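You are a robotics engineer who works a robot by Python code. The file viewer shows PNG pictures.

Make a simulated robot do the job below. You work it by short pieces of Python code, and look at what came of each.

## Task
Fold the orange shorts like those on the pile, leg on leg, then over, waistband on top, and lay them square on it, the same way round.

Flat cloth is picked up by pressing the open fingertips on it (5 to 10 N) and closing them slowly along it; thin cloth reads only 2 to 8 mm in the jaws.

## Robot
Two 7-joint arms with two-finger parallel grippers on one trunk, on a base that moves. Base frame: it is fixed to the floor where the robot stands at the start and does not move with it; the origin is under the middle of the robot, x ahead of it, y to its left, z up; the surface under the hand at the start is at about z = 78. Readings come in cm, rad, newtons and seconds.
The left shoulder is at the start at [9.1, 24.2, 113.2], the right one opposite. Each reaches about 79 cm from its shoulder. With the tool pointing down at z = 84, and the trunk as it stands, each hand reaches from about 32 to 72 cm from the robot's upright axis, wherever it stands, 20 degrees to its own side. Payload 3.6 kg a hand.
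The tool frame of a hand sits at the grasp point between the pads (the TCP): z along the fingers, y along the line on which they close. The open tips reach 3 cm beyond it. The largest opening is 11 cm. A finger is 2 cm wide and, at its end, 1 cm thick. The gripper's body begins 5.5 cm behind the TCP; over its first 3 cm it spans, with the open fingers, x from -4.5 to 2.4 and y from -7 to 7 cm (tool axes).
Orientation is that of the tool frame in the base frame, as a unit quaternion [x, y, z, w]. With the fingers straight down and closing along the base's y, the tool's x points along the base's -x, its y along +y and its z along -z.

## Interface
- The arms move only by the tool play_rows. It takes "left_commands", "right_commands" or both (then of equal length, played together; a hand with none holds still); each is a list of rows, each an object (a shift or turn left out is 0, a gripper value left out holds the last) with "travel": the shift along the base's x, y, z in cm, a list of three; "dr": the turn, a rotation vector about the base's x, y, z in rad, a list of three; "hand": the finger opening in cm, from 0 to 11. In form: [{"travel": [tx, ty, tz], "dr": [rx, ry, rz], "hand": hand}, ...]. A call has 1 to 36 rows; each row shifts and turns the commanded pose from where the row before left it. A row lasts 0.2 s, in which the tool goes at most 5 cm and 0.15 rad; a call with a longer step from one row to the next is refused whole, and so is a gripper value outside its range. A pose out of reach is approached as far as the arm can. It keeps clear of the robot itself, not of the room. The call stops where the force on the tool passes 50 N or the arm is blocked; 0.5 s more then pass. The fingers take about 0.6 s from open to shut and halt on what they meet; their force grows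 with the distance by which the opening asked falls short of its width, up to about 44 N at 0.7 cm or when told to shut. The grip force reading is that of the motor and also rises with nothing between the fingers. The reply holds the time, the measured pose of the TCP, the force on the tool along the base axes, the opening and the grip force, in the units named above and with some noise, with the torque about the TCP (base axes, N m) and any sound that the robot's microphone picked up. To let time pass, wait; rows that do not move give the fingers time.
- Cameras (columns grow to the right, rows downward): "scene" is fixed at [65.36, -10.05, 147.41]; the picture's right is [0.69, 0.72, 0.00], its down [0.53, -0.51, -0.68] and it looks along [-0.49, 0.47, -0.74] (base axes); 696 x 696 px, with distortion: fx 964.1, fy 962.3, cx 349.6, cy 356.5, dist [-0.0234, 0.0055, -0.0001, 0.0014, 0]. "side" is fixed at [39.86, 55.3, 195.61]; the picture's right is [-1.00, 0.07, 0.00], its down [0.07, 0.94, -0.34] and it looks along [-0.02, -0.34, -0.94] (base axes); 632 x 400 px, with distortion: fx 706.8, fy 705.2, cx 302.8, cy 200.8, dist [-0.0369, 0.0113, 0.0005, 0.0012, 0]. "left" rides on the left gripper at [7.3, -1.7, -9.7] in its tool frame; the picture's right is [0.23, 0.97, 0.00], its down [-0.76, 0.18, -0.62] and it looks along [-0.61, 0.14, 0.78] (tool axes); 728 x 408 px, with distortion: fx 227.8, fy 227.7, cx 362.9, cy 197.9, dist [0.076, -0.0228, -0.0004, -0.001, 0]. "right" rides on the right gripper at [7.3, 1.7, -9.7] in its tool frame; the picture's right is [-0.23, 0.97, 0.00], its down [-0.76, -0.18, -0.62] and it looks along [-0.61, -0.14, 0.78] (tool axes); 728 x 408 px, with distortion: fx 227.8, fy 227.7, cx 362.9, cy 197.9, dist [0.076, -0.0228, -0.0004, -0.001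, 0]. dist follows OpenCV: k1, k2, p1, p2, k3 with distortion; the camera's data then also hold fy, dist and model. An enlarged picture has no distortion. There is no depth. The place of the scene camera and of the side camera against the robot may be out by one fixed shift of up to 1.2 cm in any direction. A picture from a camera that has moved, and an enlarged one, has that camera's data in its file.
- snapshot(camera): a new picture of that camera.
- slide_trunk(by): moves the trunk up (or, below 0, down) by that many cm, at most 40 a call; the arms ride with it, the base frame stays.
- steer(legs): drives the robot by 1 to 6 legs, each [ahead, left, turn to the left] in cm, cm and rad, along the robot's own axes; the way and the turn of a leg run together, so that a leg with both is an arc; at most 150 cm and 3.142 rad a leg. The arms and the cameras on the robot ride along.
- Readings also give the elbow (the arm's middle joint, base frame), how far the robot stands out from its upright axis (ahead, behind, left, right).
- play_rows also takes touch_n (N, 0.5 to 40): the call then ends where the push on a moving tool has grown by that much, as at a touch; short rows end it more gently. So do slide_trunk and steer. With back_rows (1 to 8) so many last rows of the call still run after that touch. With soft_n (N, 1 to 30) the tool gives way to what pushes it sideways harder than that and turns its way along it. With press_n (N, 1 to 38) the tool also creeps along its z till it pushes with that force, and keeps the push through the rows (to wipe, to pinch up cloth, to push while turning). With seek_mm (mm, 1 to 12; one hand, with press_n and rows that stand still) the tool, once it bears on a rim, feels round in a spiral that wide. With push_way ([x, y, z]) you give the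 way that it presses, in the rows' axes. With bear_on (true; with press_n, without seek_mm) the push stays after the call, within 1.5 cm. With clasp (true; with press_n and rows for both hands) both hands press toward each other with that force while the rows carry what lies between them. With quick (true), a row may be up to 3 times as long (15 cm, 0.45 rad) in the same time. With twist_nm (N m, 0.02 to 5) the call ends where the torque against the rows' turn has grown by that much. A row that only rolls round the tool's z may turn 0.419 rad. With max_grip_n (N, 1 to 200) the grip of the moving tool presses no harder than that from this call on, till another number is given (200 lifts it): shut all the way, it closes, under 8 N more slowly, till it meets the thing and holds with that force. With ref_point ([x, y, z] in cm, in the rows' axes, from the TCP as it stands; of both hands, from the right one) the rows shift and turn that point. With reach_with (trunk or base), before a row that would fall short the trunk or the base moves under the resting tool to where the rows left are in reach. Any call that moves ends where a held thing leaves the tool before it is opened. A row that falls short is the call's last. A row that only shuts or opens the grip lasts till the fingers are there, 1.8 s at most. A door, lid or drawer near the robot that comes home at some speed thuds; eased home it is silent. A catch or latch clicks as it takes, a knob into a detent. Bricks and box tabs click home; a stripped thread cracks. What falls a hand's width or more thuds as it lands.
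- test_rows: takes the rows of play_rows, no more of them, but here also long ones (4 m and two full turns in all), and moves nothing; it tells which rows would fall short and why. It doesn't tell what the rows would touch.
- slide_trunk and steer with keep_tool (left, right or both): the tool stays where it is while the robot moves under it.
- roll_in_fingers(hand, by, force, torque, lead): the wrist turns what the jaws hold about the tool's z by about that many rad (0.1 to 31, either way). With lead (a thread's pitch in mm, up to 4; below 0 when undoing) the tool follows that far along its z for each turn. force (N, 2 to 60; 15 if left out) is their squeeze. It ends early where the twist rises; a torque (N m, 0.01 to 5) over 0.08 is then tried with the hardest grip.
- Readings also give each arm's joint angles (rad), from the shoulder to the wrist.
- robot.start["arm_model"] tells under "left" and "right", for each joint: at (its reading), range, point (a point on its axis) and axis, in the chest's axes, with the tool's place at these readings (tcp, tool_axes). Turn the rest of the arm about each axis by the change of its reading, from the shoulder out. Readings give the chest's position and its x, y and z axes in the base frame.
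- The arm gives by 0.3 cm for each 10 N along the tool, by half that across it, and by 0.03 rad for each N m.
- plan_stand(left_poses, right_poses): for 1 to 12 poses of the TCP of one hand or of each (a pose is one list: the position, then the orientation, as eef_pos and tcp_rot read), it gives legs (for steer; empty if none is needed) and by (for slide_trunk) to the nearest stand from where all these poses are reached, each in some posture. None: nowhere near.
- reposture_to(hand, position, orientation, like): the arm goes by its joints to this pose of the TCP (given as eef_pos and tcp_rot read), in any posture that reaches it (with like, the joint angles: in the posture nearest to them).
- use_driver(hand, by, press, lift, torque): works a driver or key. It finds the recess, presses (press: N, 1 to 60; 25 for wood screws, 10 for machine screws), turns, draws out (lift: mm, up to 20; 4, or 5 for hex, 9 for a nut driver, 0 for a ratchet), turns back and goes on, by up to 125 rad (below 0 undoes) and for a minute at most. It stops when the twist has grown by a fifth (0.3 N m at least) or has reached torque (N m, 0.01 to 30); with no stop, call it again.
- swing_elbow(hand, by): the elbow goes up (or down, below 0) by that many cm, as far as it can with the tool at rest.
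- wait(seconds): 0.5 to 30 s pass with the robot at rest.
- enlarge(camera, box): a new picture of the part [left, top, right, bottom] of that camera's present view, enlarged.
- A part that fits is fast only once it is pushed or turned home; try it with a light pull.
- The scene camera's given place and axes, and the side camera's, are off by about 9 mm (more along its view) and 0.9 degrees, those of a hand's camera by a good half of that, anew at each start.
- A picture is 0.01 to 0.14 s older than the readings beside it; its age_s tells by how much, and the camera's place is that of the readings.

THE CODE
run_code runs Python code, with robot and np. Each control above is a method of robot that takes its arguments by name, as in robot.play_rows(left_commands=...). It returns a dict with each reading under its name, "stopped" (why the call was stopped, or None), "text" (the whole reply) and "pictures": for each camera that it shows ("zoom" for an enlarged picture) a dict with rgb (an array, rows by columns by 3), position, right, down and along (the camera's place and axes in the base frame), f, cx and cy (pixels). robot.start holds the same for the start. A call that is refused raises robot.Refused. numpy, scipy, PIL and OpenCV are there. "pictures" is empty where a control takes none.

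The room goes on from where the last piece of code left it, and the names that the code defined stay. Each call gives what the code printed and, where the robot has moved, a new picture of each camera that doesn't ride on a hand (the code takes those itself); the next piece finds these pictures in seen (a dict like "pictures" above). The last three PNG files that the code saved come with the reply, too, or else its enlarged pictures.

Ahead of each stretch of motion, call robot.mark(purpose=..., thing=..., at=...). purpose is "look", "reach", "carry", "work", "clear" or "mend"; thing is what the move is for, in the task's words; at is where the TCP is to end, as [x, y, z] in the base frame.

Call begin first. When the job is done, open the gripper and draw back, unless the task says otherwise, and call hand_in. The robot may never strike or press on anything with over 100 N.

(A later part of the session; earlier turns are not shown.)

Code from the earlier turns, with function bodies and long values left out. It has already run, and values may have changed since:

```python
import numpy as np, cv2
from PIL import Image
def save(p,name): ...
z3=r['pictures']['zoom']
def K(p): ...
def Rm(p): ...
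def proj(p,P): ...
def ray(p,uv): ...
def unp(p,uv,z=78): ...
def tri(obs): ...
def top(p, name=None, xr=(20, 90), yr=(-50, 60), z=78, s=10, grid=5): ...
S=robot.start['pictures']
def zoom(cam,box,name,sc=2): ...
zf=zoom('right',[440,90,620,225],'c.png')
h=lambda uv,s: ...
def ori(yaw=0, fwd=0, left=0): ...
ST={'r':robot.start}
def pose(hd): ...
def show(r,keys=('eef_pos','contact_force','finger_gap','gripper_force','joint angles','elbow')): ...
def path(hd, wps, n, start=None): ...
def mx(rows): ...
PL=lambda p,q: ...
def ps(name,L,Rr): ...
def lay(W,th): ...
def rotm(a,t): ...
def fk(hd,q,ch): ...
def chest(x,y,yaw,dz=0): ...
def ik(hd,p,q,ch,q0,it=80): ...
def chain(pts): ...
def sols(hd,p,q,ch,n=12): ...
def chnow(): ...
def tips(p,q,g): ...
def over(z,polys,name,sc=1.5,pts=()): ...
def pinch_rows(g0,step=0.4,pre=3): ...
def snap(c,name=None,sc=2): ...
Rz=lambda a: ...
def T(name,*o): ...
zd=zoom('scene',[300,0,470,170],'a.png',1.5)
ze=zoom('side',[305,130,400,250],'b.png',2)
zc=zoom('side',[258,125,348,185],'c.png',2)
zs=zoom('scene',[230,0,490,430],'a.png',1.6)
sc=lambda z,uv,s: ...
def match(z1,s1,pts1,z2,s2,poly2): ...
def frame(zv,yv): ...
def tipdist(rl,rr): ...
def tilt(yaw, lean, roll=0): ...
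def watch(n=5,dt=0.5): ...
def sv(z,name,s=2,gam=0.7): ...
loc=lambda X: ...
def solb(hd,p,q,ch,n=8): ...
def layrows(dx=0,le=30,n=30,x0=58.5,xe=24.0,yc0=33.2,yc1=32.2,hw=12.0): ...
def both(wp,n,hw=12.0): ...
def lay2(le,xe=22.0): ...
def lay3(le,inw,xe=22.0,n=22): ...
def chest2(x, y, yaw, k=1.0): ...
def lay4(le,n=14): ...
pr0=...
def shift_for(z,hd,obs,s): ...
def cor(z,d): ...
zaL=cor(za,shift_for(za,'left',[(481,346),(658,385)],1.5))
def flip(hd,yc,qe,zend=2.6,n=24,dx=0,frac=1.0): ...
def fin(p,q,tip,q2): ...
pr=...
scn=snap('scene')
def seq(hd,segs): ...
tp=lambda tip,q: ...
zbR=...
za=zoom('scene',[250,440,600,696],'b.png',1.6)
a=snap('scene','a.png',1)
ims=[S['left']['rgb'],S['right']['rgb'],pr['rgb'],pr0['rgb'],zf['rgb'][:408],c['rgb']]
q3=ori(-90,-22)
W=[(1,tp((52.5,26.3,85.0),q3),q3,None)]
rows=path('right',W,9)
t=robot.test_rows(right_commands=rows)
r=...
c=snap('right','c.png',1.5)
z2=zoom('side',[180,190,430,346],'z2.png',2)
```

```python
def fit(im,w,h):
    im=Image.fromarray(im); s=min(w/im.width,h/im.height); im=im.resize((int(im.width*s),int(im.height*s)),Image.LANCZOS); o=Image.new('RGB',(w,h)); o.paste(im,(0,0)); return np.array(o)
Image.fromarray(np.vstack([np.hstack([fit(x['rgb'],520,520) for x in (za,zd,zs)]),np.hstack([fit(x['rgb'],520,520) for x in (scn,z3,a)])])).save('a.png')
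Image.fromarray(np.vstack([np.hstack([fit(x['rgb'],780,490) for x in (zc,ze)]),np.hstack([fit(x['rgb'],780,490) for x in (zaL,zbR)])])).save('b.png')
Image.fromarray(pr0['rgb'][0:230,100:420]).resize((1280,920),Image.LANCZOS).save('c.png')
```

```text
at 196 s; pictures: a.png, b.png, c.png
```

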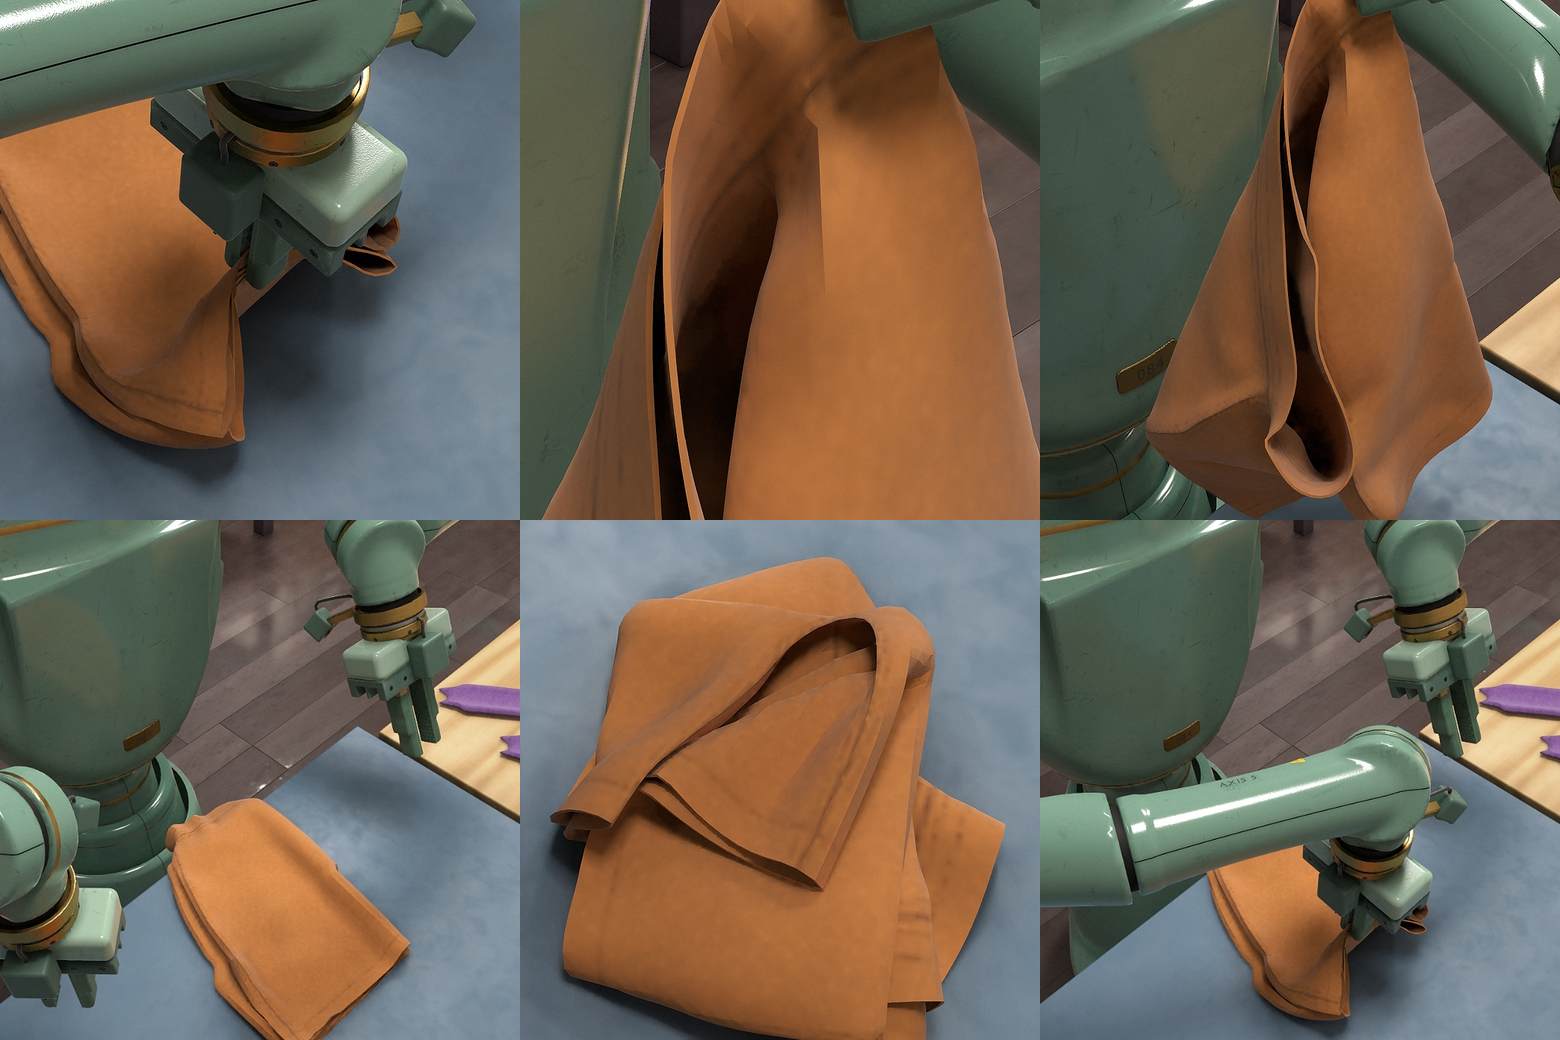

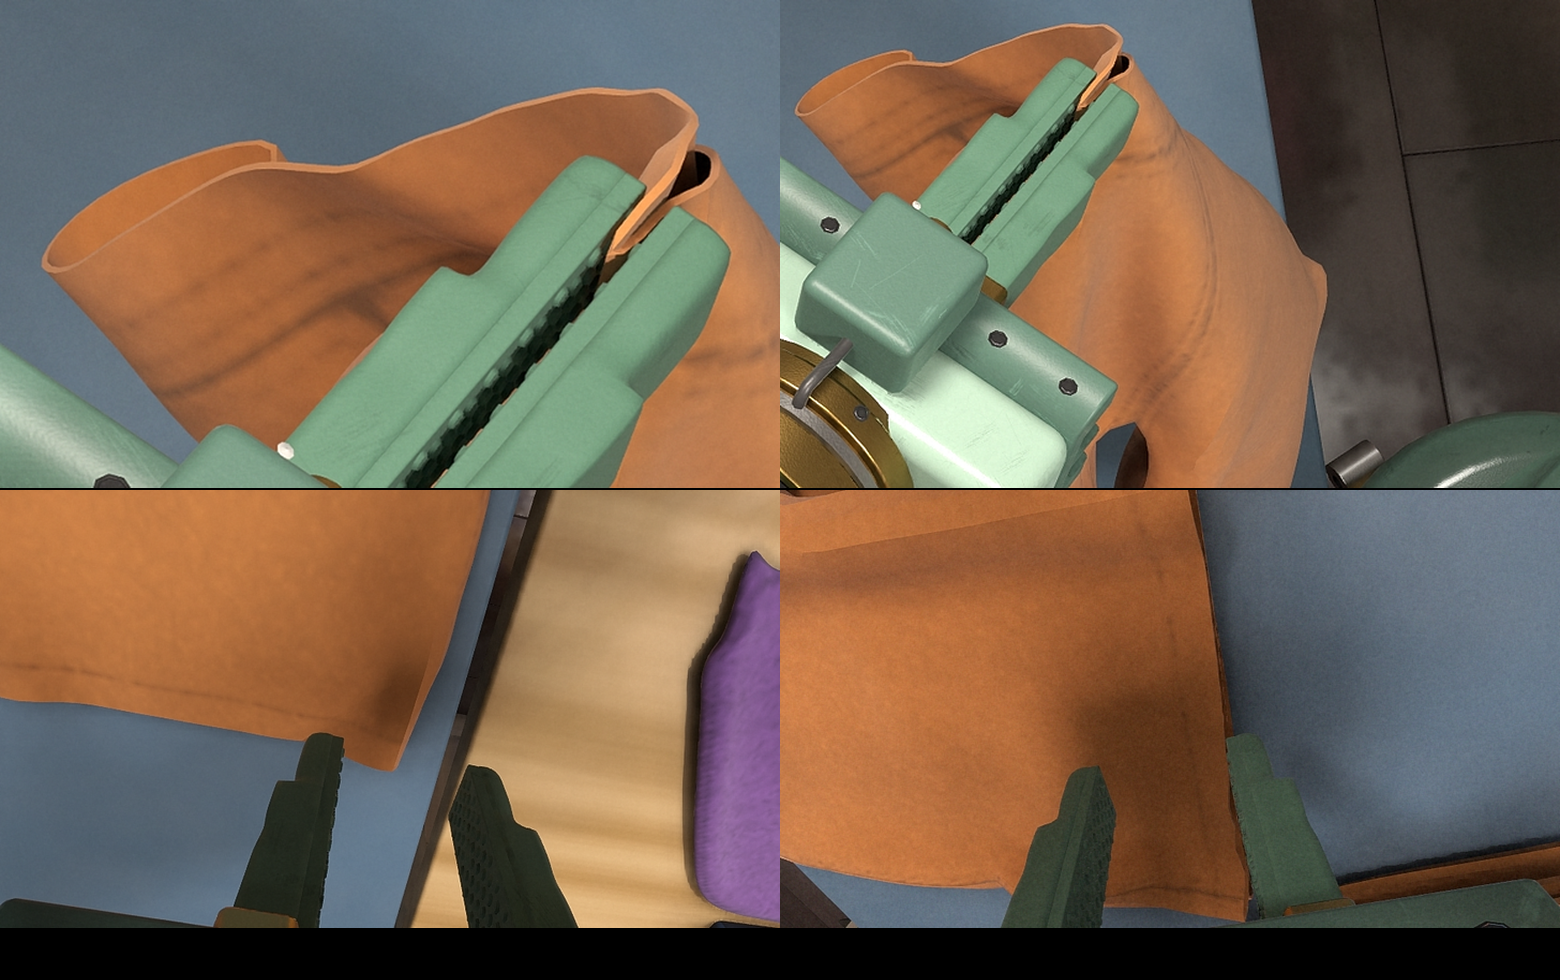

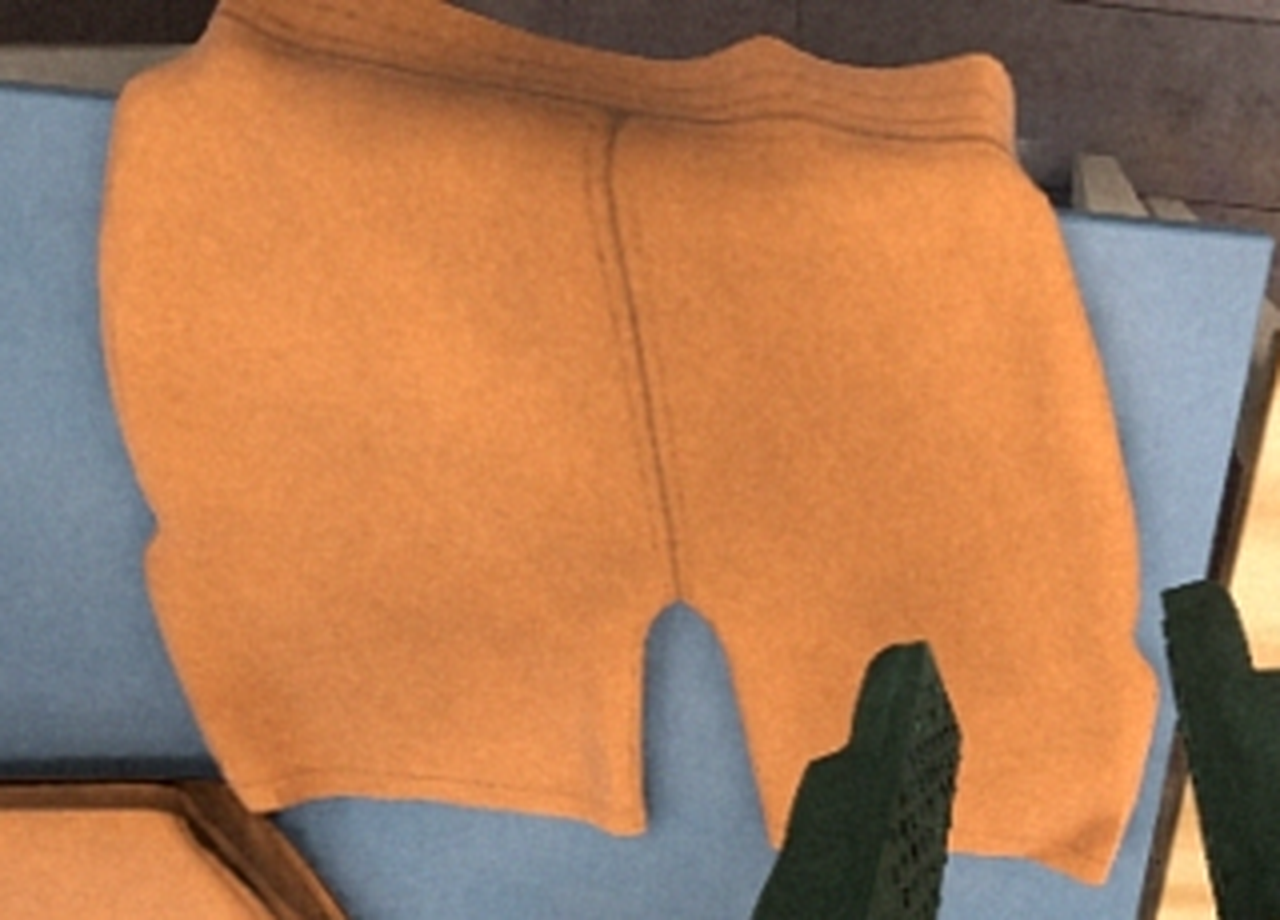

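```python
for lean in (-22,-18,-14,-10):
    q4=ori(-90,lean)
    W=[(0.5,tp((55.3,26.4,82.8),q4),None,None),(1,tp((57.0,26.4,79.8),q4),q4,None)]
    rows=path('right',W,7)
    t=robot.test_rows(right_commands=rows); print(lean,mx(rows),t['text'][:200])
    if 'every row' in t['text']: break
if 'every row' in t['text']:
    r=robot.play_rows(right_commands=rows); show(r)
c=snap('right','c.png',1.5)
z2=zoom('side',[160,190,430,358],'z2.png',2)
```

```text
-22 (np.float64(1.19), np.float64(0.001)) right hand would fall short: row 6, 7 (row 6: the arm is stretched; short by 0.6 cm and 0.0 rad; the last pose is in reach with the trunk moved by -10.0 cm; with reach_with the robot looks for a place
-18 (np.float64(1.16), np.float64(0.011)) every row is in reach
t 197.4 stopped None base [-2.12, 32.4, -0.002]
  left eef_pos=[46.32, 44.64, 96.95] contact_force=[0.9, 1.4, 0.6] finger_gap=1.98 gripper_force=0.0 joint angles=[1.997, 0.656, -1.637, 2.183, 1.873, -1.833, 2.124] elbow=[33.89, 73.08, 115.11] zax [ 0.42  0.01 -0.91] xax [-0.91 -0.   -0.42]
  right eef_pos=[57.83, 26.38, 82.66] contact_force=[-0.4, 0.1, -0.1] finger_gap=0.36 gripper_force=44.4 joint angles=[1.684, -0.068, -1.756, 0.525, -1.977, 2.016, -1.66] elbow=[38.48, 12.99, 105.98] zax [-0.31 -0.   -0.95] xax [-0.  1. -0.]
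at 197 s; pictures: scene, side, c.png, z2.png
```

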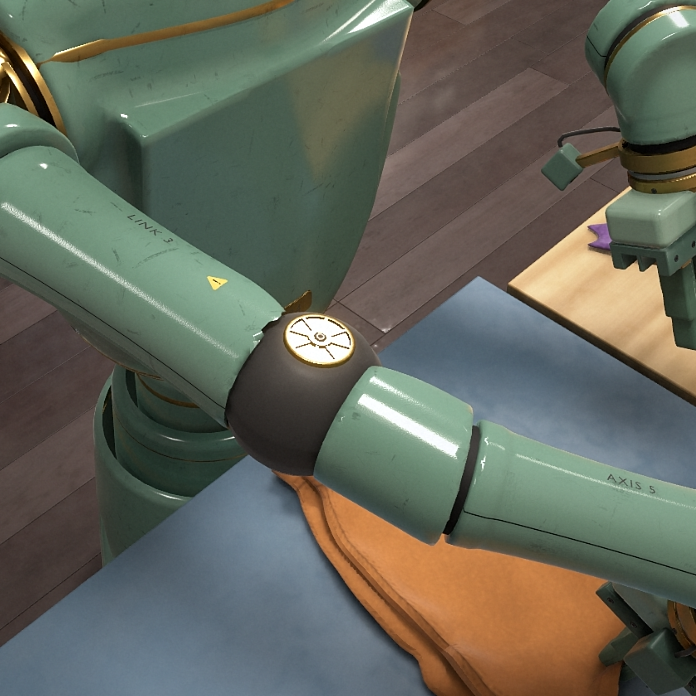

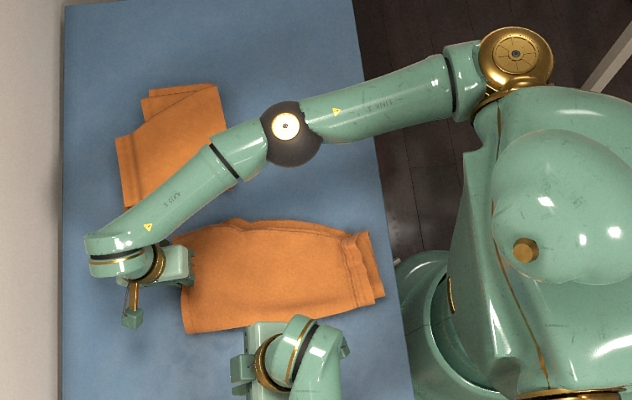

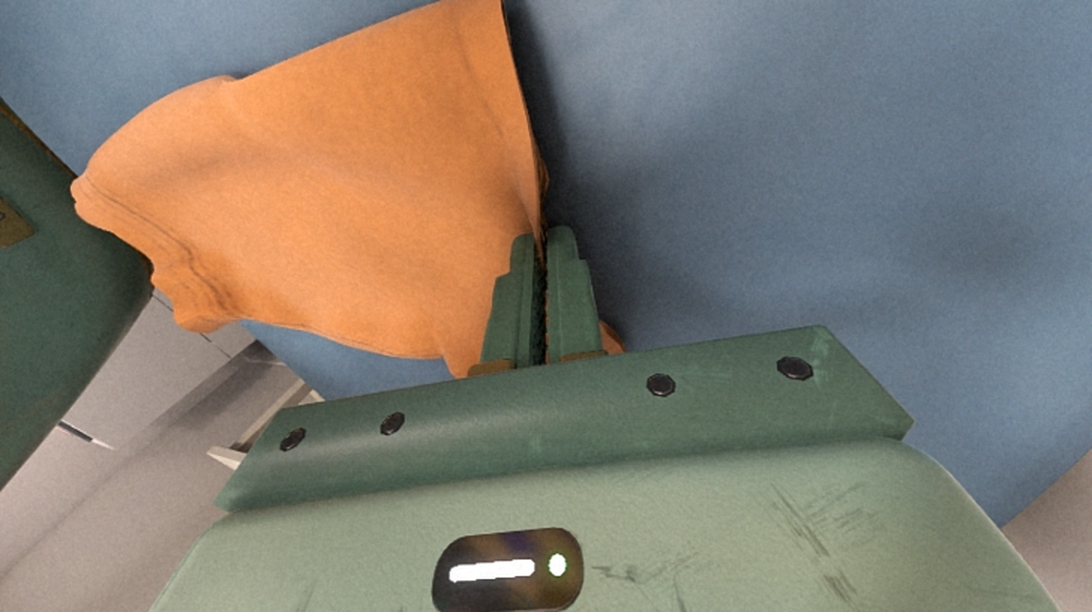

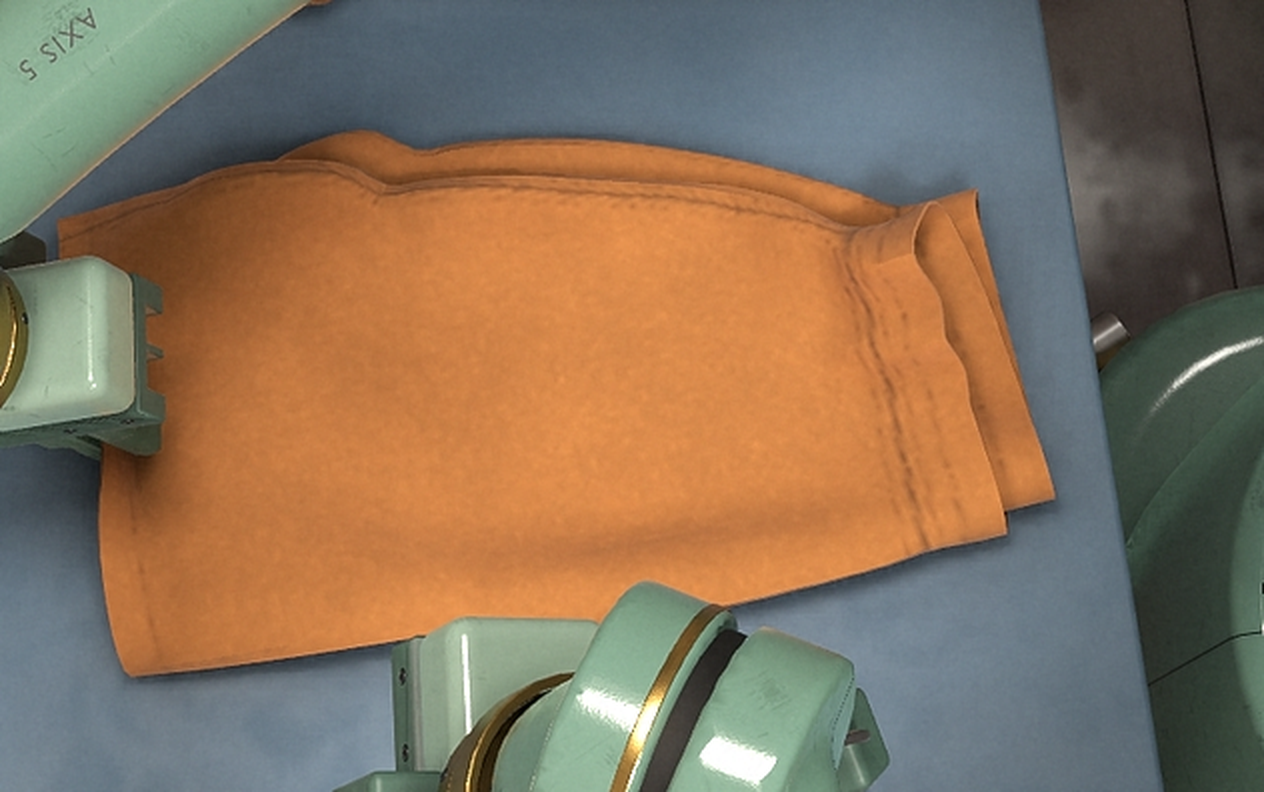

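```python
top(z2,'t1.png',xr=(18,66),yr=(8,48),z=78.8,s=20)
def trial(hd,pts,base,n=6,verbose=True):
    # pts: list of (tcp pos, rot) in the room; emulate a base at `base`
    b=ST['r']['robot x, y, heading']; off=np.array([b[0]-base[0],b[1]-base[1],0])
    segs=[([(1,np.array(p)+off,q,None)],(10 if i==0 else max(1,26//max(1,len(pts)-1)))) for i,(p,q) in enumerate(pts)]
    rows=seq(hd,segs)[:36]
    t=robot.test_rows(**{hd+'_commands':rows})['text']
    return t
for base in [(-2,10),(-3,8),(-4,6),(-2,4)]:
    for yw in (-81,99):
        pts=[(tp((27,27,78),ori(yw,7)),ori(yw,7)),(tp((33,28,90),ori(yw,5)),ori(yw,5)),(tp((44,29.5,96),ori(yw,-5)),ori(yw,-5)),(tp((55,31,90),ori(yw,-15)),ori(yw,-15)),(tp((61,32,81),ori(yw,-15)),ori(yw,-15))]
        print(base,yw,trial('left',pts,base)[:330])
```

```text
(-2, 10) -81 left hand would fall short: row 6, 7, 8, 9, 10, 11, 12, 13, 14, 15, 16 (row 6: joint 4 at its end (1 is at the shoulder); short by 1.7 cm and 0.087 rad; another posture of the arm reaches the last pose; with reach_with the robot looks for a place from which the rows are in reach)
(-2, 10) 99 left hand would fall short: row 5, 6, 7, 8, 9, 10, 11, 12, 13, 14, 15, 16, 17, 18, 19 (row 5: joint 7 at its end (1 is at the shoulder); short by 1.3 cm and 0.087 rad; another posture of the arm reaches the last pose; with reach_with the robot looks for a place from which the rows are in reach)
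(-3, 8) -81 left hand would fall short: row 6, 7, 8, 9, 10, 11, 12, 13, 14, 15 (row 6: joint 4 at its end (1 is at the shoulder); short by 1.3 cm and 0.07 rad; another posture of the arm reaches the last pose; with reach_with the robot looks for a place from which the rows are in reach)
(-3, 8) 99 left hand would fall short: row 5, 6, 7, 8, 9, 10, 11, 12, 13, 14, 15, 16, 17, 18, 19 (row 5: joint 3, 7 at its end (1 is at the shoulder); short by 0.7 cm and 0.052 rad; another posture of the arm reaches the last pose; with reach_with the robot looks for a place from which the rows are in reach)
(-4, 6) -81 left hand would fall short: row 6, 7, 8, 9, 10, 11, 12, 13, 14, 34 (row 6: joint 4 at its end (1 is at the shoulder); short by 0.7 cm and 0.035 rad; the last pose is in reach with the trunk moved by -15.0 cm; with reach_with the robot looks for a place from which the rows are in reach)
(-4, 6) 99 left hand would fall short: row 5, 6, 7, 8, 9, 10, 11, 12, 13, 14, 15, 16, 17, 18, 19, 34 (row 5: joint 7 at its end (1 is at the shoulder); short by 0.5 cm and 0.035 rad; the last pose is in reach with the trunk moved by -15.0 cm; with reach_with the robot looks for a place from which the rows are in reach)
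(-2, 4) -81 left hand would fall short: row 6, 7, 8, 9, 10, 11, 12, 13, 14, 15, 16 (row 6: joint 4 at its end (1 is at the shoulder); short by 3.6 cm and 0.175 rad; another posture of the arm reaches the last pose; with reach_with the robot looks for a place from which the rows are in reach)
(-2, 4) 99 left hand would fall short: row 5, 6, 7, 8, 9, 10, 11, 12, 13, 14, 15, 16, 17, 18, 19 (row 5: joint 3, 4, 7 at its end (1 is at the shoulder); short by 0.7 cm and 0.035 rad; another posture of the arm reaches the last pose; with reach_with the robot looks for a place from which the rows are in reach)
at 197 s; pictures: scene, side, t1.png
```

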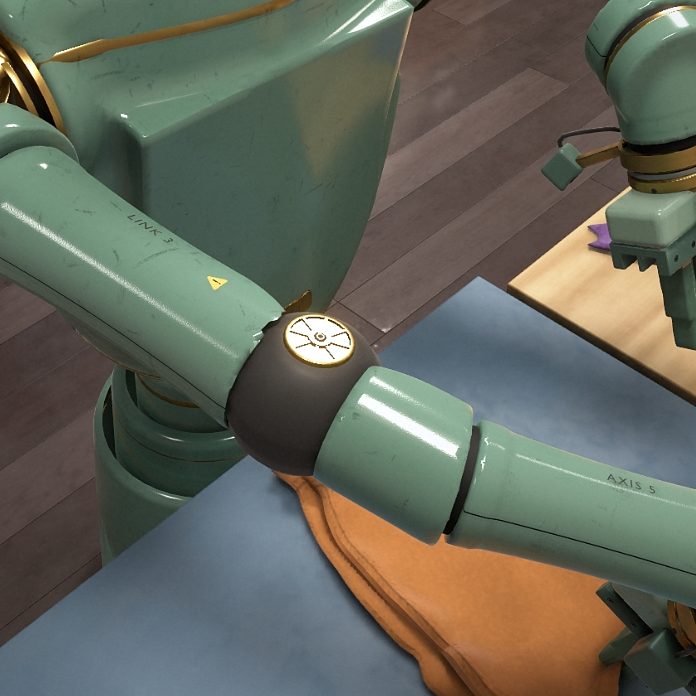

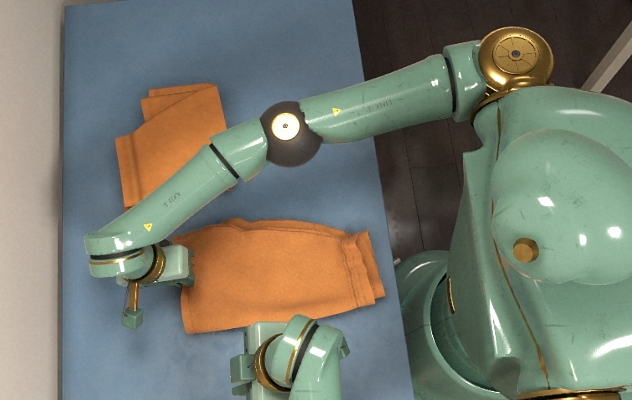

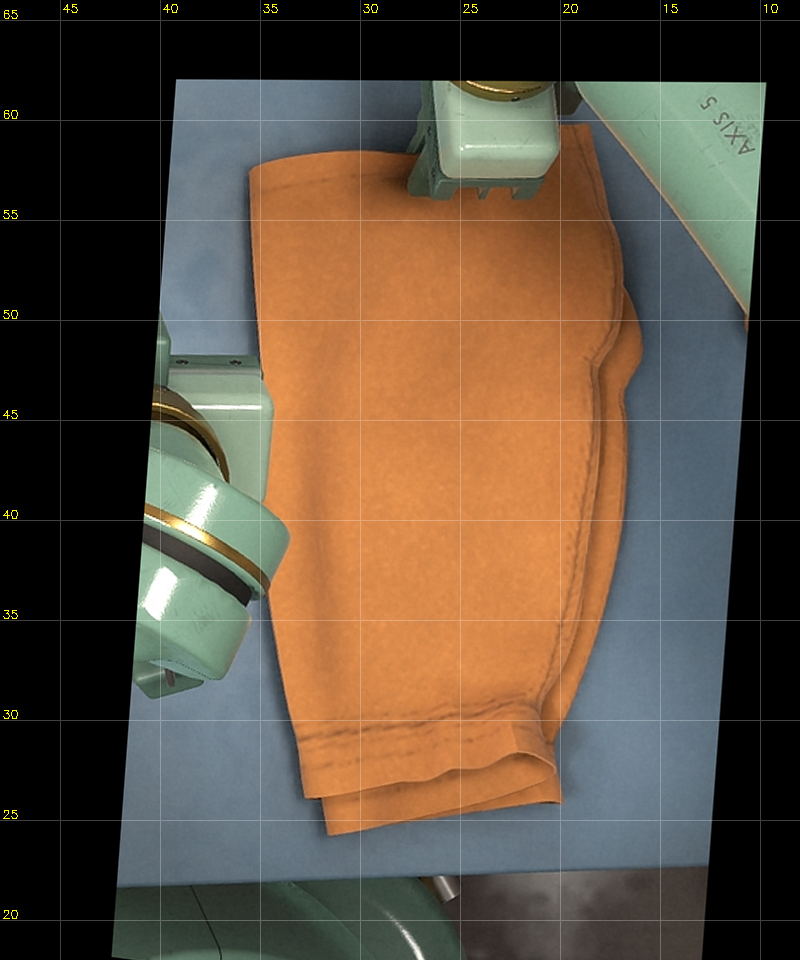

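```python
for base in [(-2,14),(-4,14),(-2,18),(-4,18),(-2,22),(-4,22),(-5,12),(-2.1,32.4)]:
    for yw in (-81,):
        pts=[(tp((26.5,25.6,82),ori(yw,7)),ori(yw,7)),(tp((26.5,25.6,78),ori(yw,7)),ori(yw,7)),(tp((33,26.5,88),ori(yw,3)),ori(yw,3)),(tp((44,28.3,94),ori(yw,-5)),ori(yw,-5)),(tp((55,30,89),ori(yw,-15)),ori(yw,-15)),(tp((60,30.8,81),ori(yw,-15)),ori(yw,-15))]
        print(base,yw,trial('left',pts,base)[:300])
```

```text
(-2, 14) -81 left hand would fall short: row 7, 8, 9, 10, 11, 12, 13, 14, 15, 16, 17 (row 7: joint 4 at its end (1 is at the shoulder); short by 2.9 cm and 0.175 rad; another posture of the arm reaches the last pose; with reach_with the robot looks for a place from which the rows are in reach)
(-4, 14) -81 left hand would fall short: row 8, 9, 10, 11, 12, 13, 14, 15, 35 (row 8: joint 4 at its end (1 is at the shoulder); short by 1.9 cm and 0.105 rad; the last pose is in reach with the trunk moved by -10.0 cm; with reach_with the robot looks for a place from which the rows are in reach)
(-2, 18) -81 left hand would fall short: row 9, 10, 11 (row 9: joint 4 at its end (1 is at the shoulder); short by 2.2 cm and 0.122 rad; another posture of the arm reaches the last pose; with reach_with the robot looks for a place from which the rows are in reach)
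(-4, 18) -81 left hand would fall short: row 35 (row 35: the arm is stretched; short by 1.4 cm and 0.0 rad; the last pose is in reach with the trunk moved by -15.0 cm; with reach_with the robot looks for a place from which the rows are in reach)
(-2, 22) -81 left hand would fall short: row 13, 14, 15 (row 13: the arm would meet the robot's body; short by 0.7 cm and 0.0 rad; another posture of the arm reaches the last pose; with reach_with the robot looks for a place from which the rows are in reach)
(-4, 22) -81 left hand would fall short: row 34, 35 (row 34: the arm is stretched; short by 1.5 cm and 0.0 rad; the last pose is in reach with the trunk moved by -15.0 cm; with reach_with the robot looks for a place from which the rows are in reach)
(-5, 12) -81 left hand would fall short: row 8, 9, 10, 11, 12, 13, 14, 15, 35 (row 8: joint 4 at its end (1 is at the shoulder); short by 1.8 cm and 0.105 rad; the last pose is in reach with the trunk moved by -15.0 cm; with reach_with the robot looks for a place from which the rows are in reach)
(-2.1, 32.4) -81 left hand would fall short: row 13, 28, 29, 30, 31, 32, 33, 34, 35 (row 13: the arm would meet the robot's body; short by 0.9 cm and 0.0 rad; the last pose is in reach with the trunk moved by -15.0 cm; with reach_with the robot looks for a place from which the rows are in reach)
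at 197 s; pictures: scene, side
```

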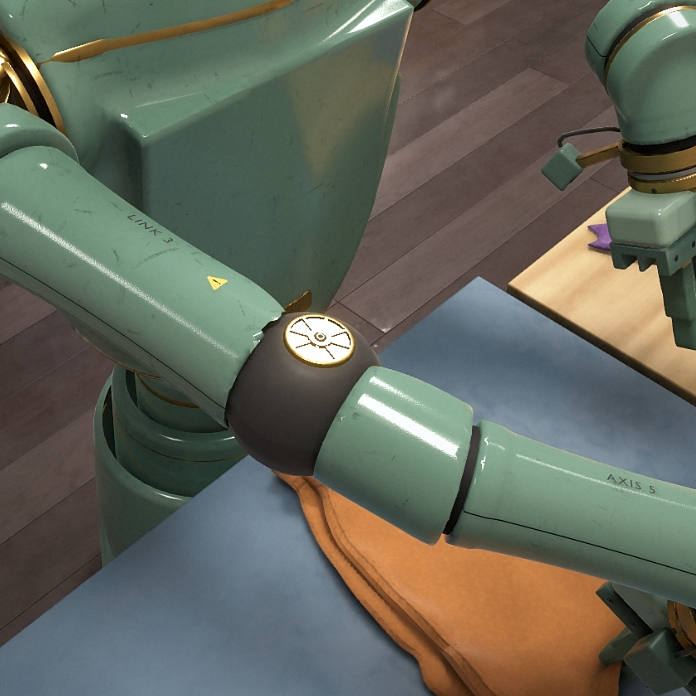

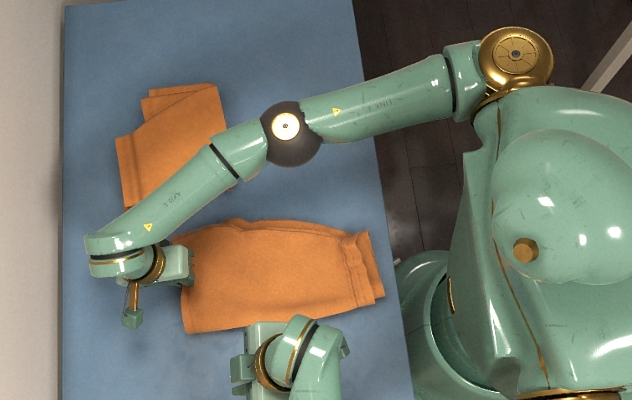

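```python
def oriA(yaw,fwd=0,left=0,ax=9): return Rz(ax)*ori(yaw,fwd,left)   # in the shorts' axes
def trial2(Ls,Rs,base,n0=14):
    b=ST['r']['robot x, y, heading']; off=np.array([b[0]-base[0],b[1]-base[1],0]); out={}
    for hd,pts in (('left',Ls),('right',Rs)):
        k=(36-n0)//max(1,len(pts)-1)
        out[hd+'_commands']=seq(hd,[([(1,np.array(p)+off,q,None)],(n0 if i==0 else k)) for i,(p,q) in enumerate(pts)])[:36]
    return robot.test_rows(**out)['text']
PT=lambda tip,q:(tp(tip,q),q)
# right: via yaw -180 so that it turns clockwise
Rs=[PT((55,22,88),oriA(-190,0,10)),PT((57.5,20,79),oriA(-270,0,15)),PT((47.5,20.6,78),oriA(-270,7,4)),PT((48,21,98),oriA(-270,30,4))]
Ls=[PT((35,30,90),oriA(-90,0)),PT((59.5,30.8,81),oriA(-90,-8)),PT((45.6,33,78),oriA(-90,7,-4)),PT((46,33.4,98),oriA(-90,30,-4))]
print(trial2(Ls,Rs,(-4,20)))
for base in [(-4,0),(-8,0),(-2,0),(-4,6)]:
  for ln in (45,55):
    b=ST['r']['robot x, y, heading']
    d=np.array([base[0]+4,base[1]-20,0])
    Rs=[PT(np.array((50,20,95))+d,oriA(-190,0,10)),PT(np.array((48,21,98))+d,oriA(-270,30,4)),PT((66.7,-2.9,100),oriA(-270,ln,4)),PT((52.9,-5.1,82.5),oriA(-270,ln,4))]
    Ls=[PT(np.array((46,40,95))+d,oriA(-90,10)),PT(np.array((46,33.4,98))+d,oriA(-90,30,-4)),PT((64.8,9.5,100),oriA(-90,ln,-4)),PT((51,7.3,82.5),oriA(-90,ln,-4))]
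    print(base,ln,trial2(Ls,Rs,base)[:500])
```

```text
every row is in reach
(-4, 0) 45 right hand would fall short: row 34, 35 (row 34: joint 5, 7 at its end (1 is at the shoulder); short by 0.7 cm and 0.0 rad; another posture of the arm reaches the last pose; with reach_with the robot looks for a place from which the rows are in reach)
(-4, 0) 55 right hand would fall short: row 32, 33, 34, 35 (row 32: joint 5, 7 at its end (1 is at the shoulder); short by 3.2 cm and 0.017 rad; another posture of the arm reaches the last pose; with reach_with the robot looks for a place from which the rows are in reach)
(-8, 0) 45 every row is in reach
(-8, 0) 55 right hand would fall short: row 32, 33, 34, 35 (row 32: joint 5, 7 at its end (1 is at the shoulder); short by 0.8 cm and 0.017 rad; another posture of the arm reaches the last pose; with reach_with the robot looks for a place from which the rows are in reach)
(-2, 0) 45 right hand would fall short: row 34, 35 (row 34: joint 5, 7 at its end (1 is at the shoulder); short by 2.0 cm and 0.0 rad; another posture of the arm reaches the last pose; with reach_with the robot looks for a place from which the rows are in reach)
(-2, 0) 55 right hand would fall short: row 32, 33, 34, 35 (row 32: joint 5, 7 at its end (1 is at the shoulder); short by 4.2 cm and 0.017 rad; another posture of the arm reaches the last pose; with reach_with the robot looks for a place from which the rows are in reach)
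(-4, 6) 45 right hand would fall short: row 34, 35 (row 34: joint 5, 7 at its end (1 is at the shoulder); short by 0.9 cm and 0.0 rad; another posture of the arm reaches the last pose; with reach_with the robot looks for a place from which the rows are in reach)
(-4, 6) 55 right hand would fall short: row 32, 33, 34, 35 (row 32: joint 5, 7 at its end (1 is at the shoulder); short by 3.6 cm and 0.0 rad; another posture of the arm reaches the last pose; with reach_with the robot looks for a place from which the rows are in reach)
at 197 s; pictures: scene, side
```

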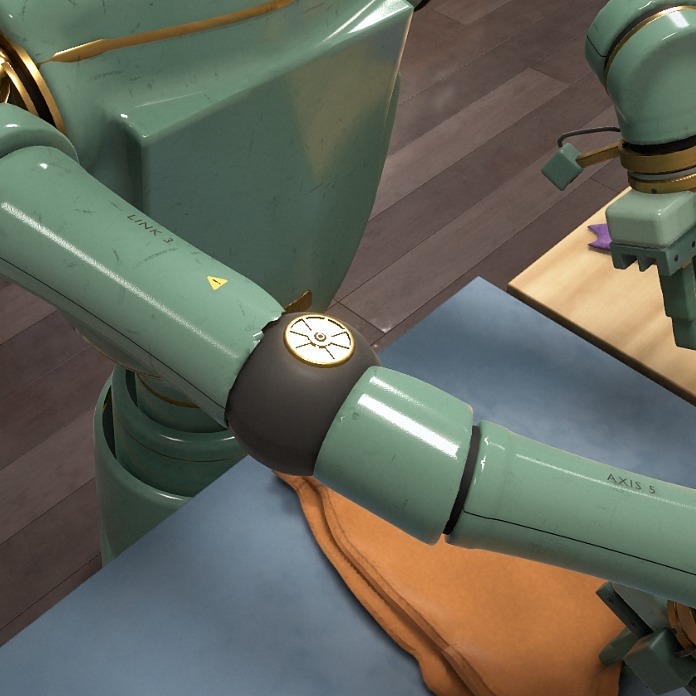

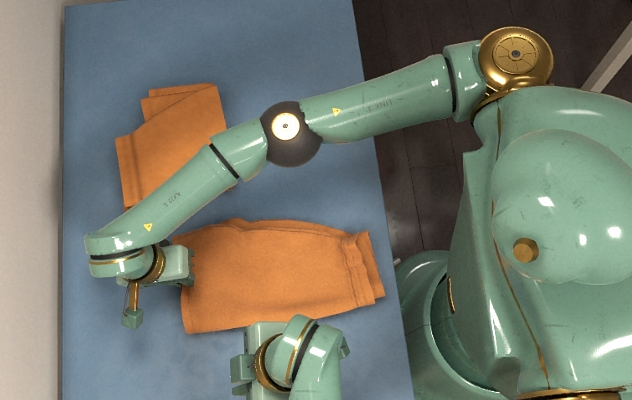

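```python
pR,qR=pose('right')
qH=oriA(-270,0,15)
WR=[(0.10,pR+[0.2,0,0.4],qR,3.4),(0.25,pR+[-0.2,-0.2,4.5],qR,3.4),(0.62,tp((57.0,22.5,85.5),oriA(-180,-8,8)),oriA(-180,-8,8),None),(1,tp((57.5,20,83.0),qH),qH,0.5)]
qP=oriA(-90,7)
WL=[(0.6,tp((33,40.5,90),qP),None,None),(1,tp((28.4,38.1,84.5),qP),qP,4.8)]
rr=seq('right',[([(1,pR+[0.2,0,0.4],qR,3.4)],3)])
for x in rr: pass
rr2=path('right',[(0.14,pR+[-0.2,-0.2,4.5],qR,None),(0.57,tp((57.0,22.5,85.5),oriA(-180,-8,8)),oriA(-180,-8,8),None),(1,tp((57.5,20,83.0),qH),qH,None)],30,start=(pR+[0.2,0,0.4],qR))
for i,x in enumerate(rr2): x['hand']=float(np.interp(i,[8,24],[3.4,0.5]))
rr=rr+rr2
ll=path('left',WL,len(rr))
print(mx(rr),mx(ll))
t=robot.test_rows(left_commands=ll,right_commands=rr); print(t['text'][:500])
```

```text
(np.float64(0.89), np.float64(0.15)) (np.float64(0.89), np.float64(0.055))
every row is in reach
at 197 s; pictures: scene, side
```

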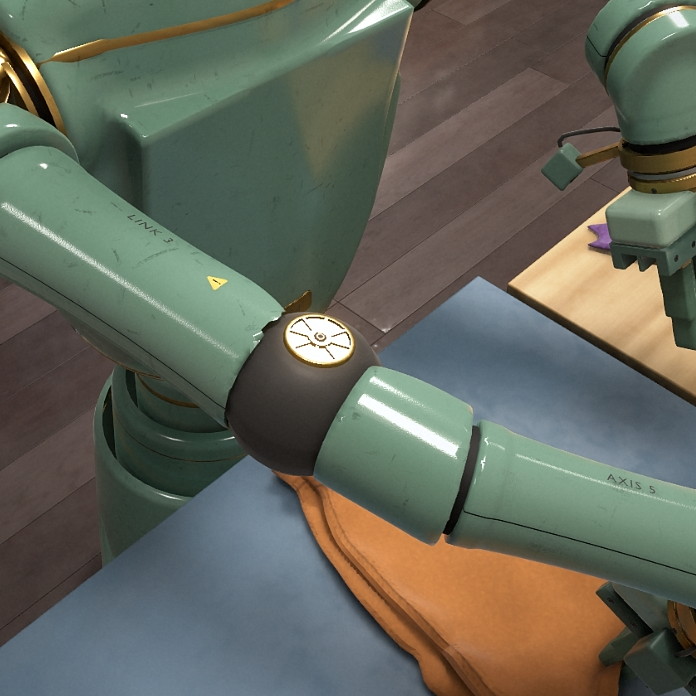

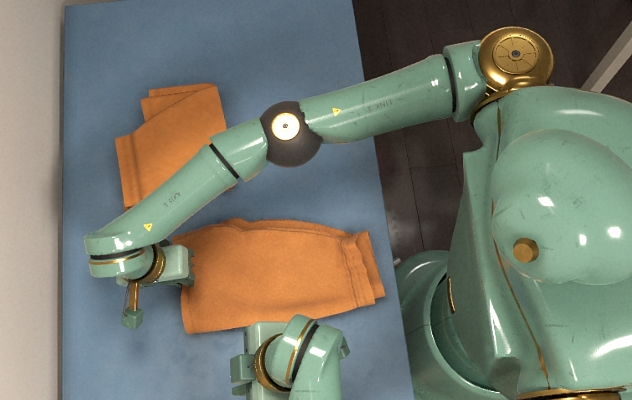

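```python
rr=rr[:3]
rr2=path('right',[(0.13,pR+[-0.2,-0.2,4.5],qR,None),(0.57,tp((57.0,22.5,85.5),oriA(-180,-8,8)),oriA(-180,-8,8),None),(1,tp((57.5,20,83.0),qH),qH,None)],31,start=(pR+[0.2,0,0.4],qR))
for i,x in enumerate(rr2): x['hand']=float(np.interp(i,[8,24],[3.4,0.5]))
rr=rr+rr2; ll=path('left',WL,len(rr)); print(mx(rr),mx(ll))
robot.mark(purpose='reach',thing='orange shorts (waistband, and hem corner to hold down)',at=[26.2,25.6,81.0])
r=robot.play_rows(left_commands=ll,right_commands=rr); show(r)
z2=zoom('side',[160,190,430,358],'z2.png',2)
top(z2,'t1.png',xr=(18,66),yr=(8,48),z=78.8,s=20)
c=snap('right','c.png',1.5)
```

```text
(np.float64(0.91), np.float64(0.144)) (np.float64(0.86), np.float64(0.053))
t 204.6 stopped None base [-2.12, 32.4, -0.002]
  left eef_pos=[28.02, 38.05, 87.55] contact_force=[0.3, 0.5, 0.9] finger_gap=4.68 gripper_force=0.1 joint angles=[1.761, 0.328, -1.696, 2.447, 1.974, -1.937, 1.344] elbow=[38.31, 63.7, 108.49] zax [ 0.12  0.02 -0.99] xax [-0.16  0.99 -0.  ]
  right eef_pos=[57.67, 19.28, 85.83] contact_force=[0.1, 0.3, -0.1] finger_gap=0.48 gripper_force=0.1 joint angles=[1.435, 0.45, -1.134, 1.311, -2.375, 1.925, 1.567] elbow=[35.62, -3.2, 100.8] zax [-0.04  0.25 -0.97] xax [ 0.15 -0.96 -0.25]
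at 205 s; pictures: scene, side, z2.png, t1.png, c.png
```

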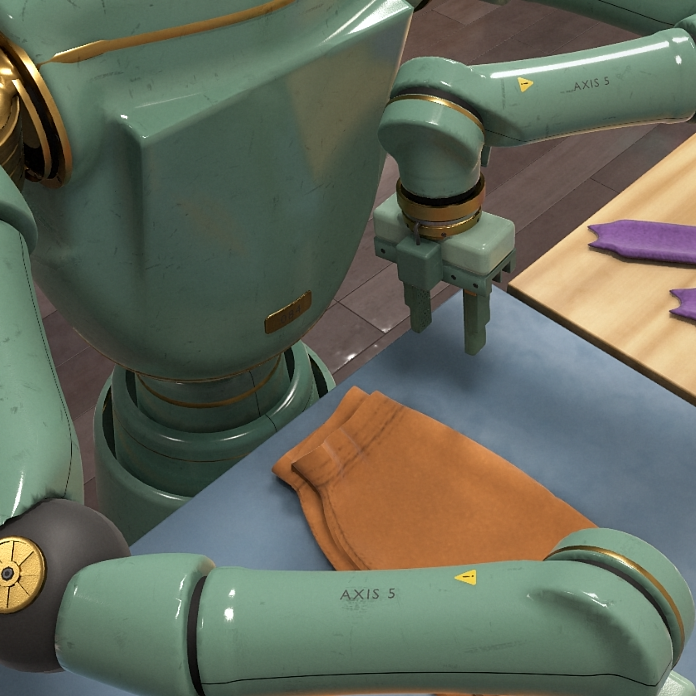

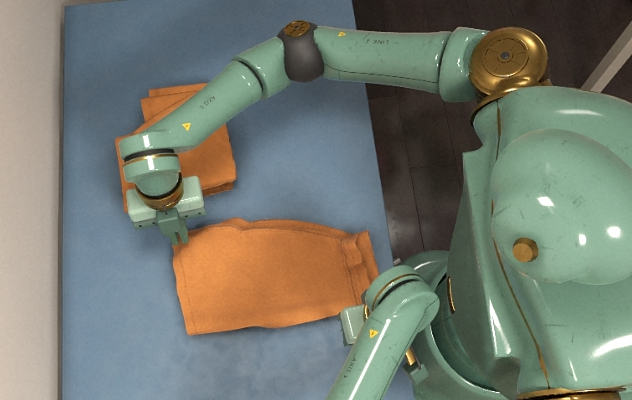

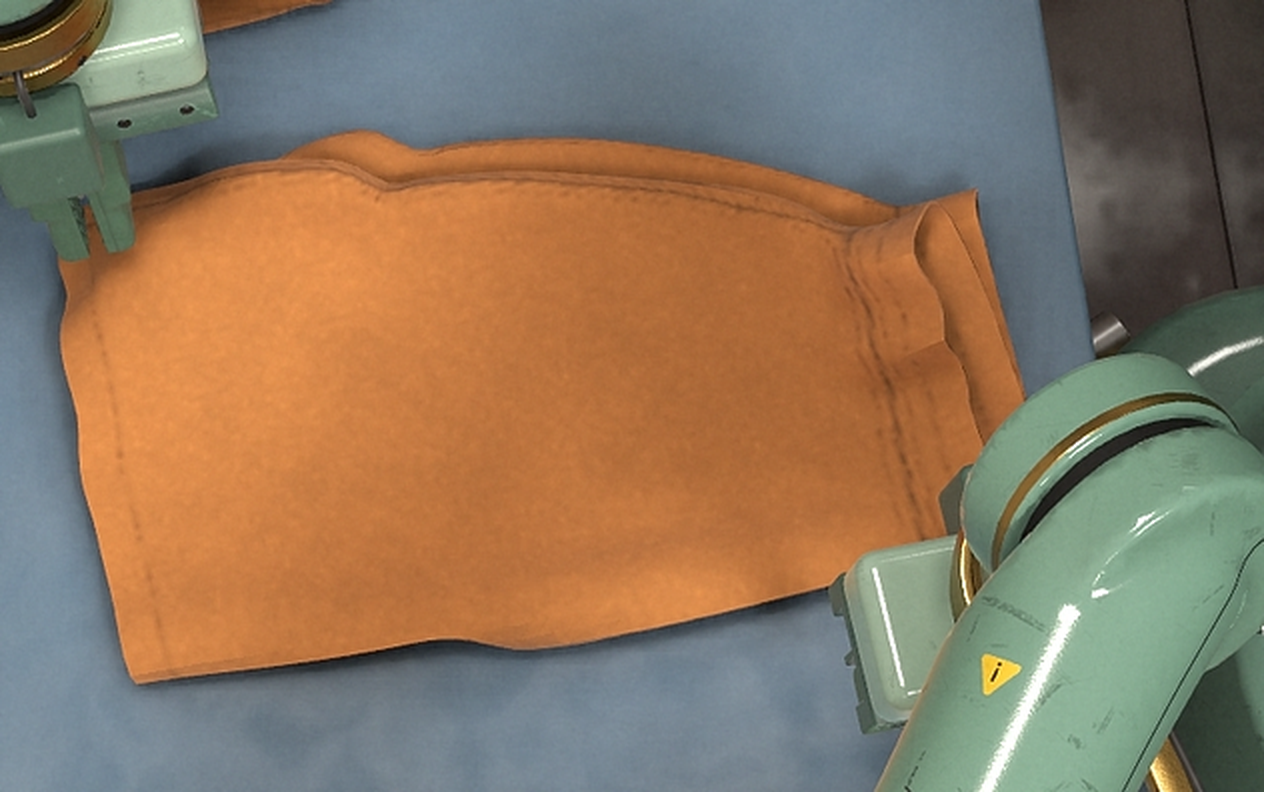

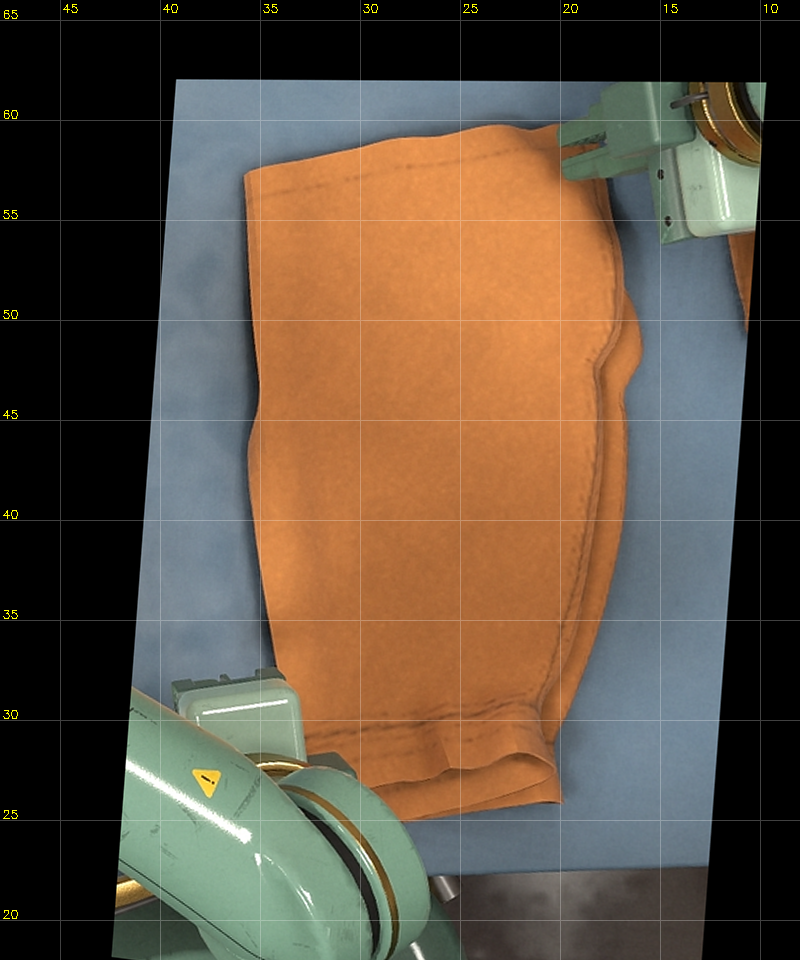

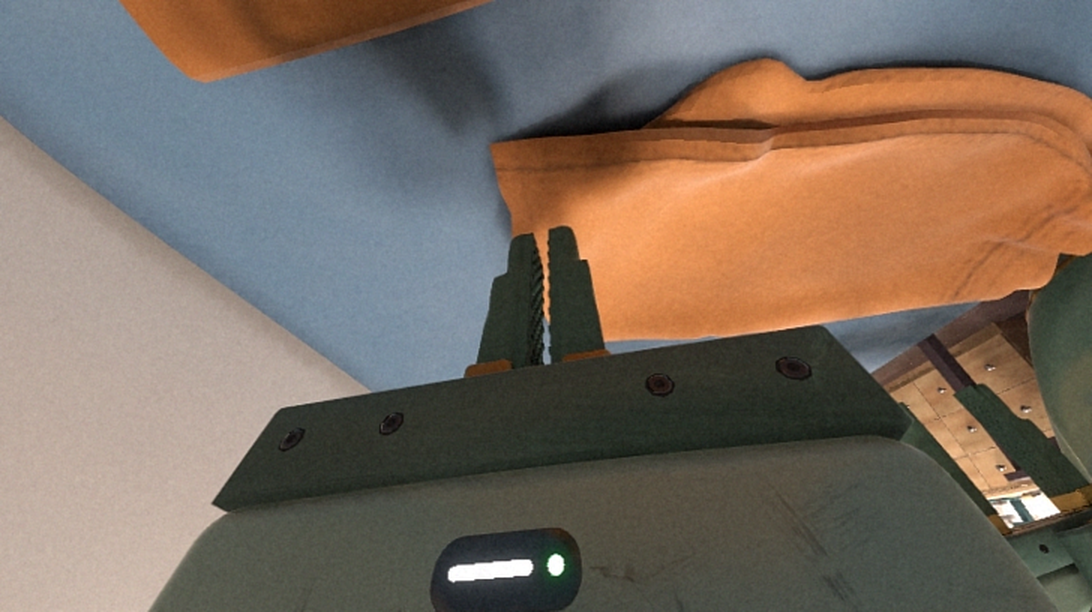

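```python
zr=zoom('right',[300,20,600,190],'z1.png',2)
zs_=zoom('side',[160,205,260,268],'z2.png',2)
l=snap('left','l.png',1.8)
```

```text
at 205 s; pictures: z1.png, z2.png, l.png
```

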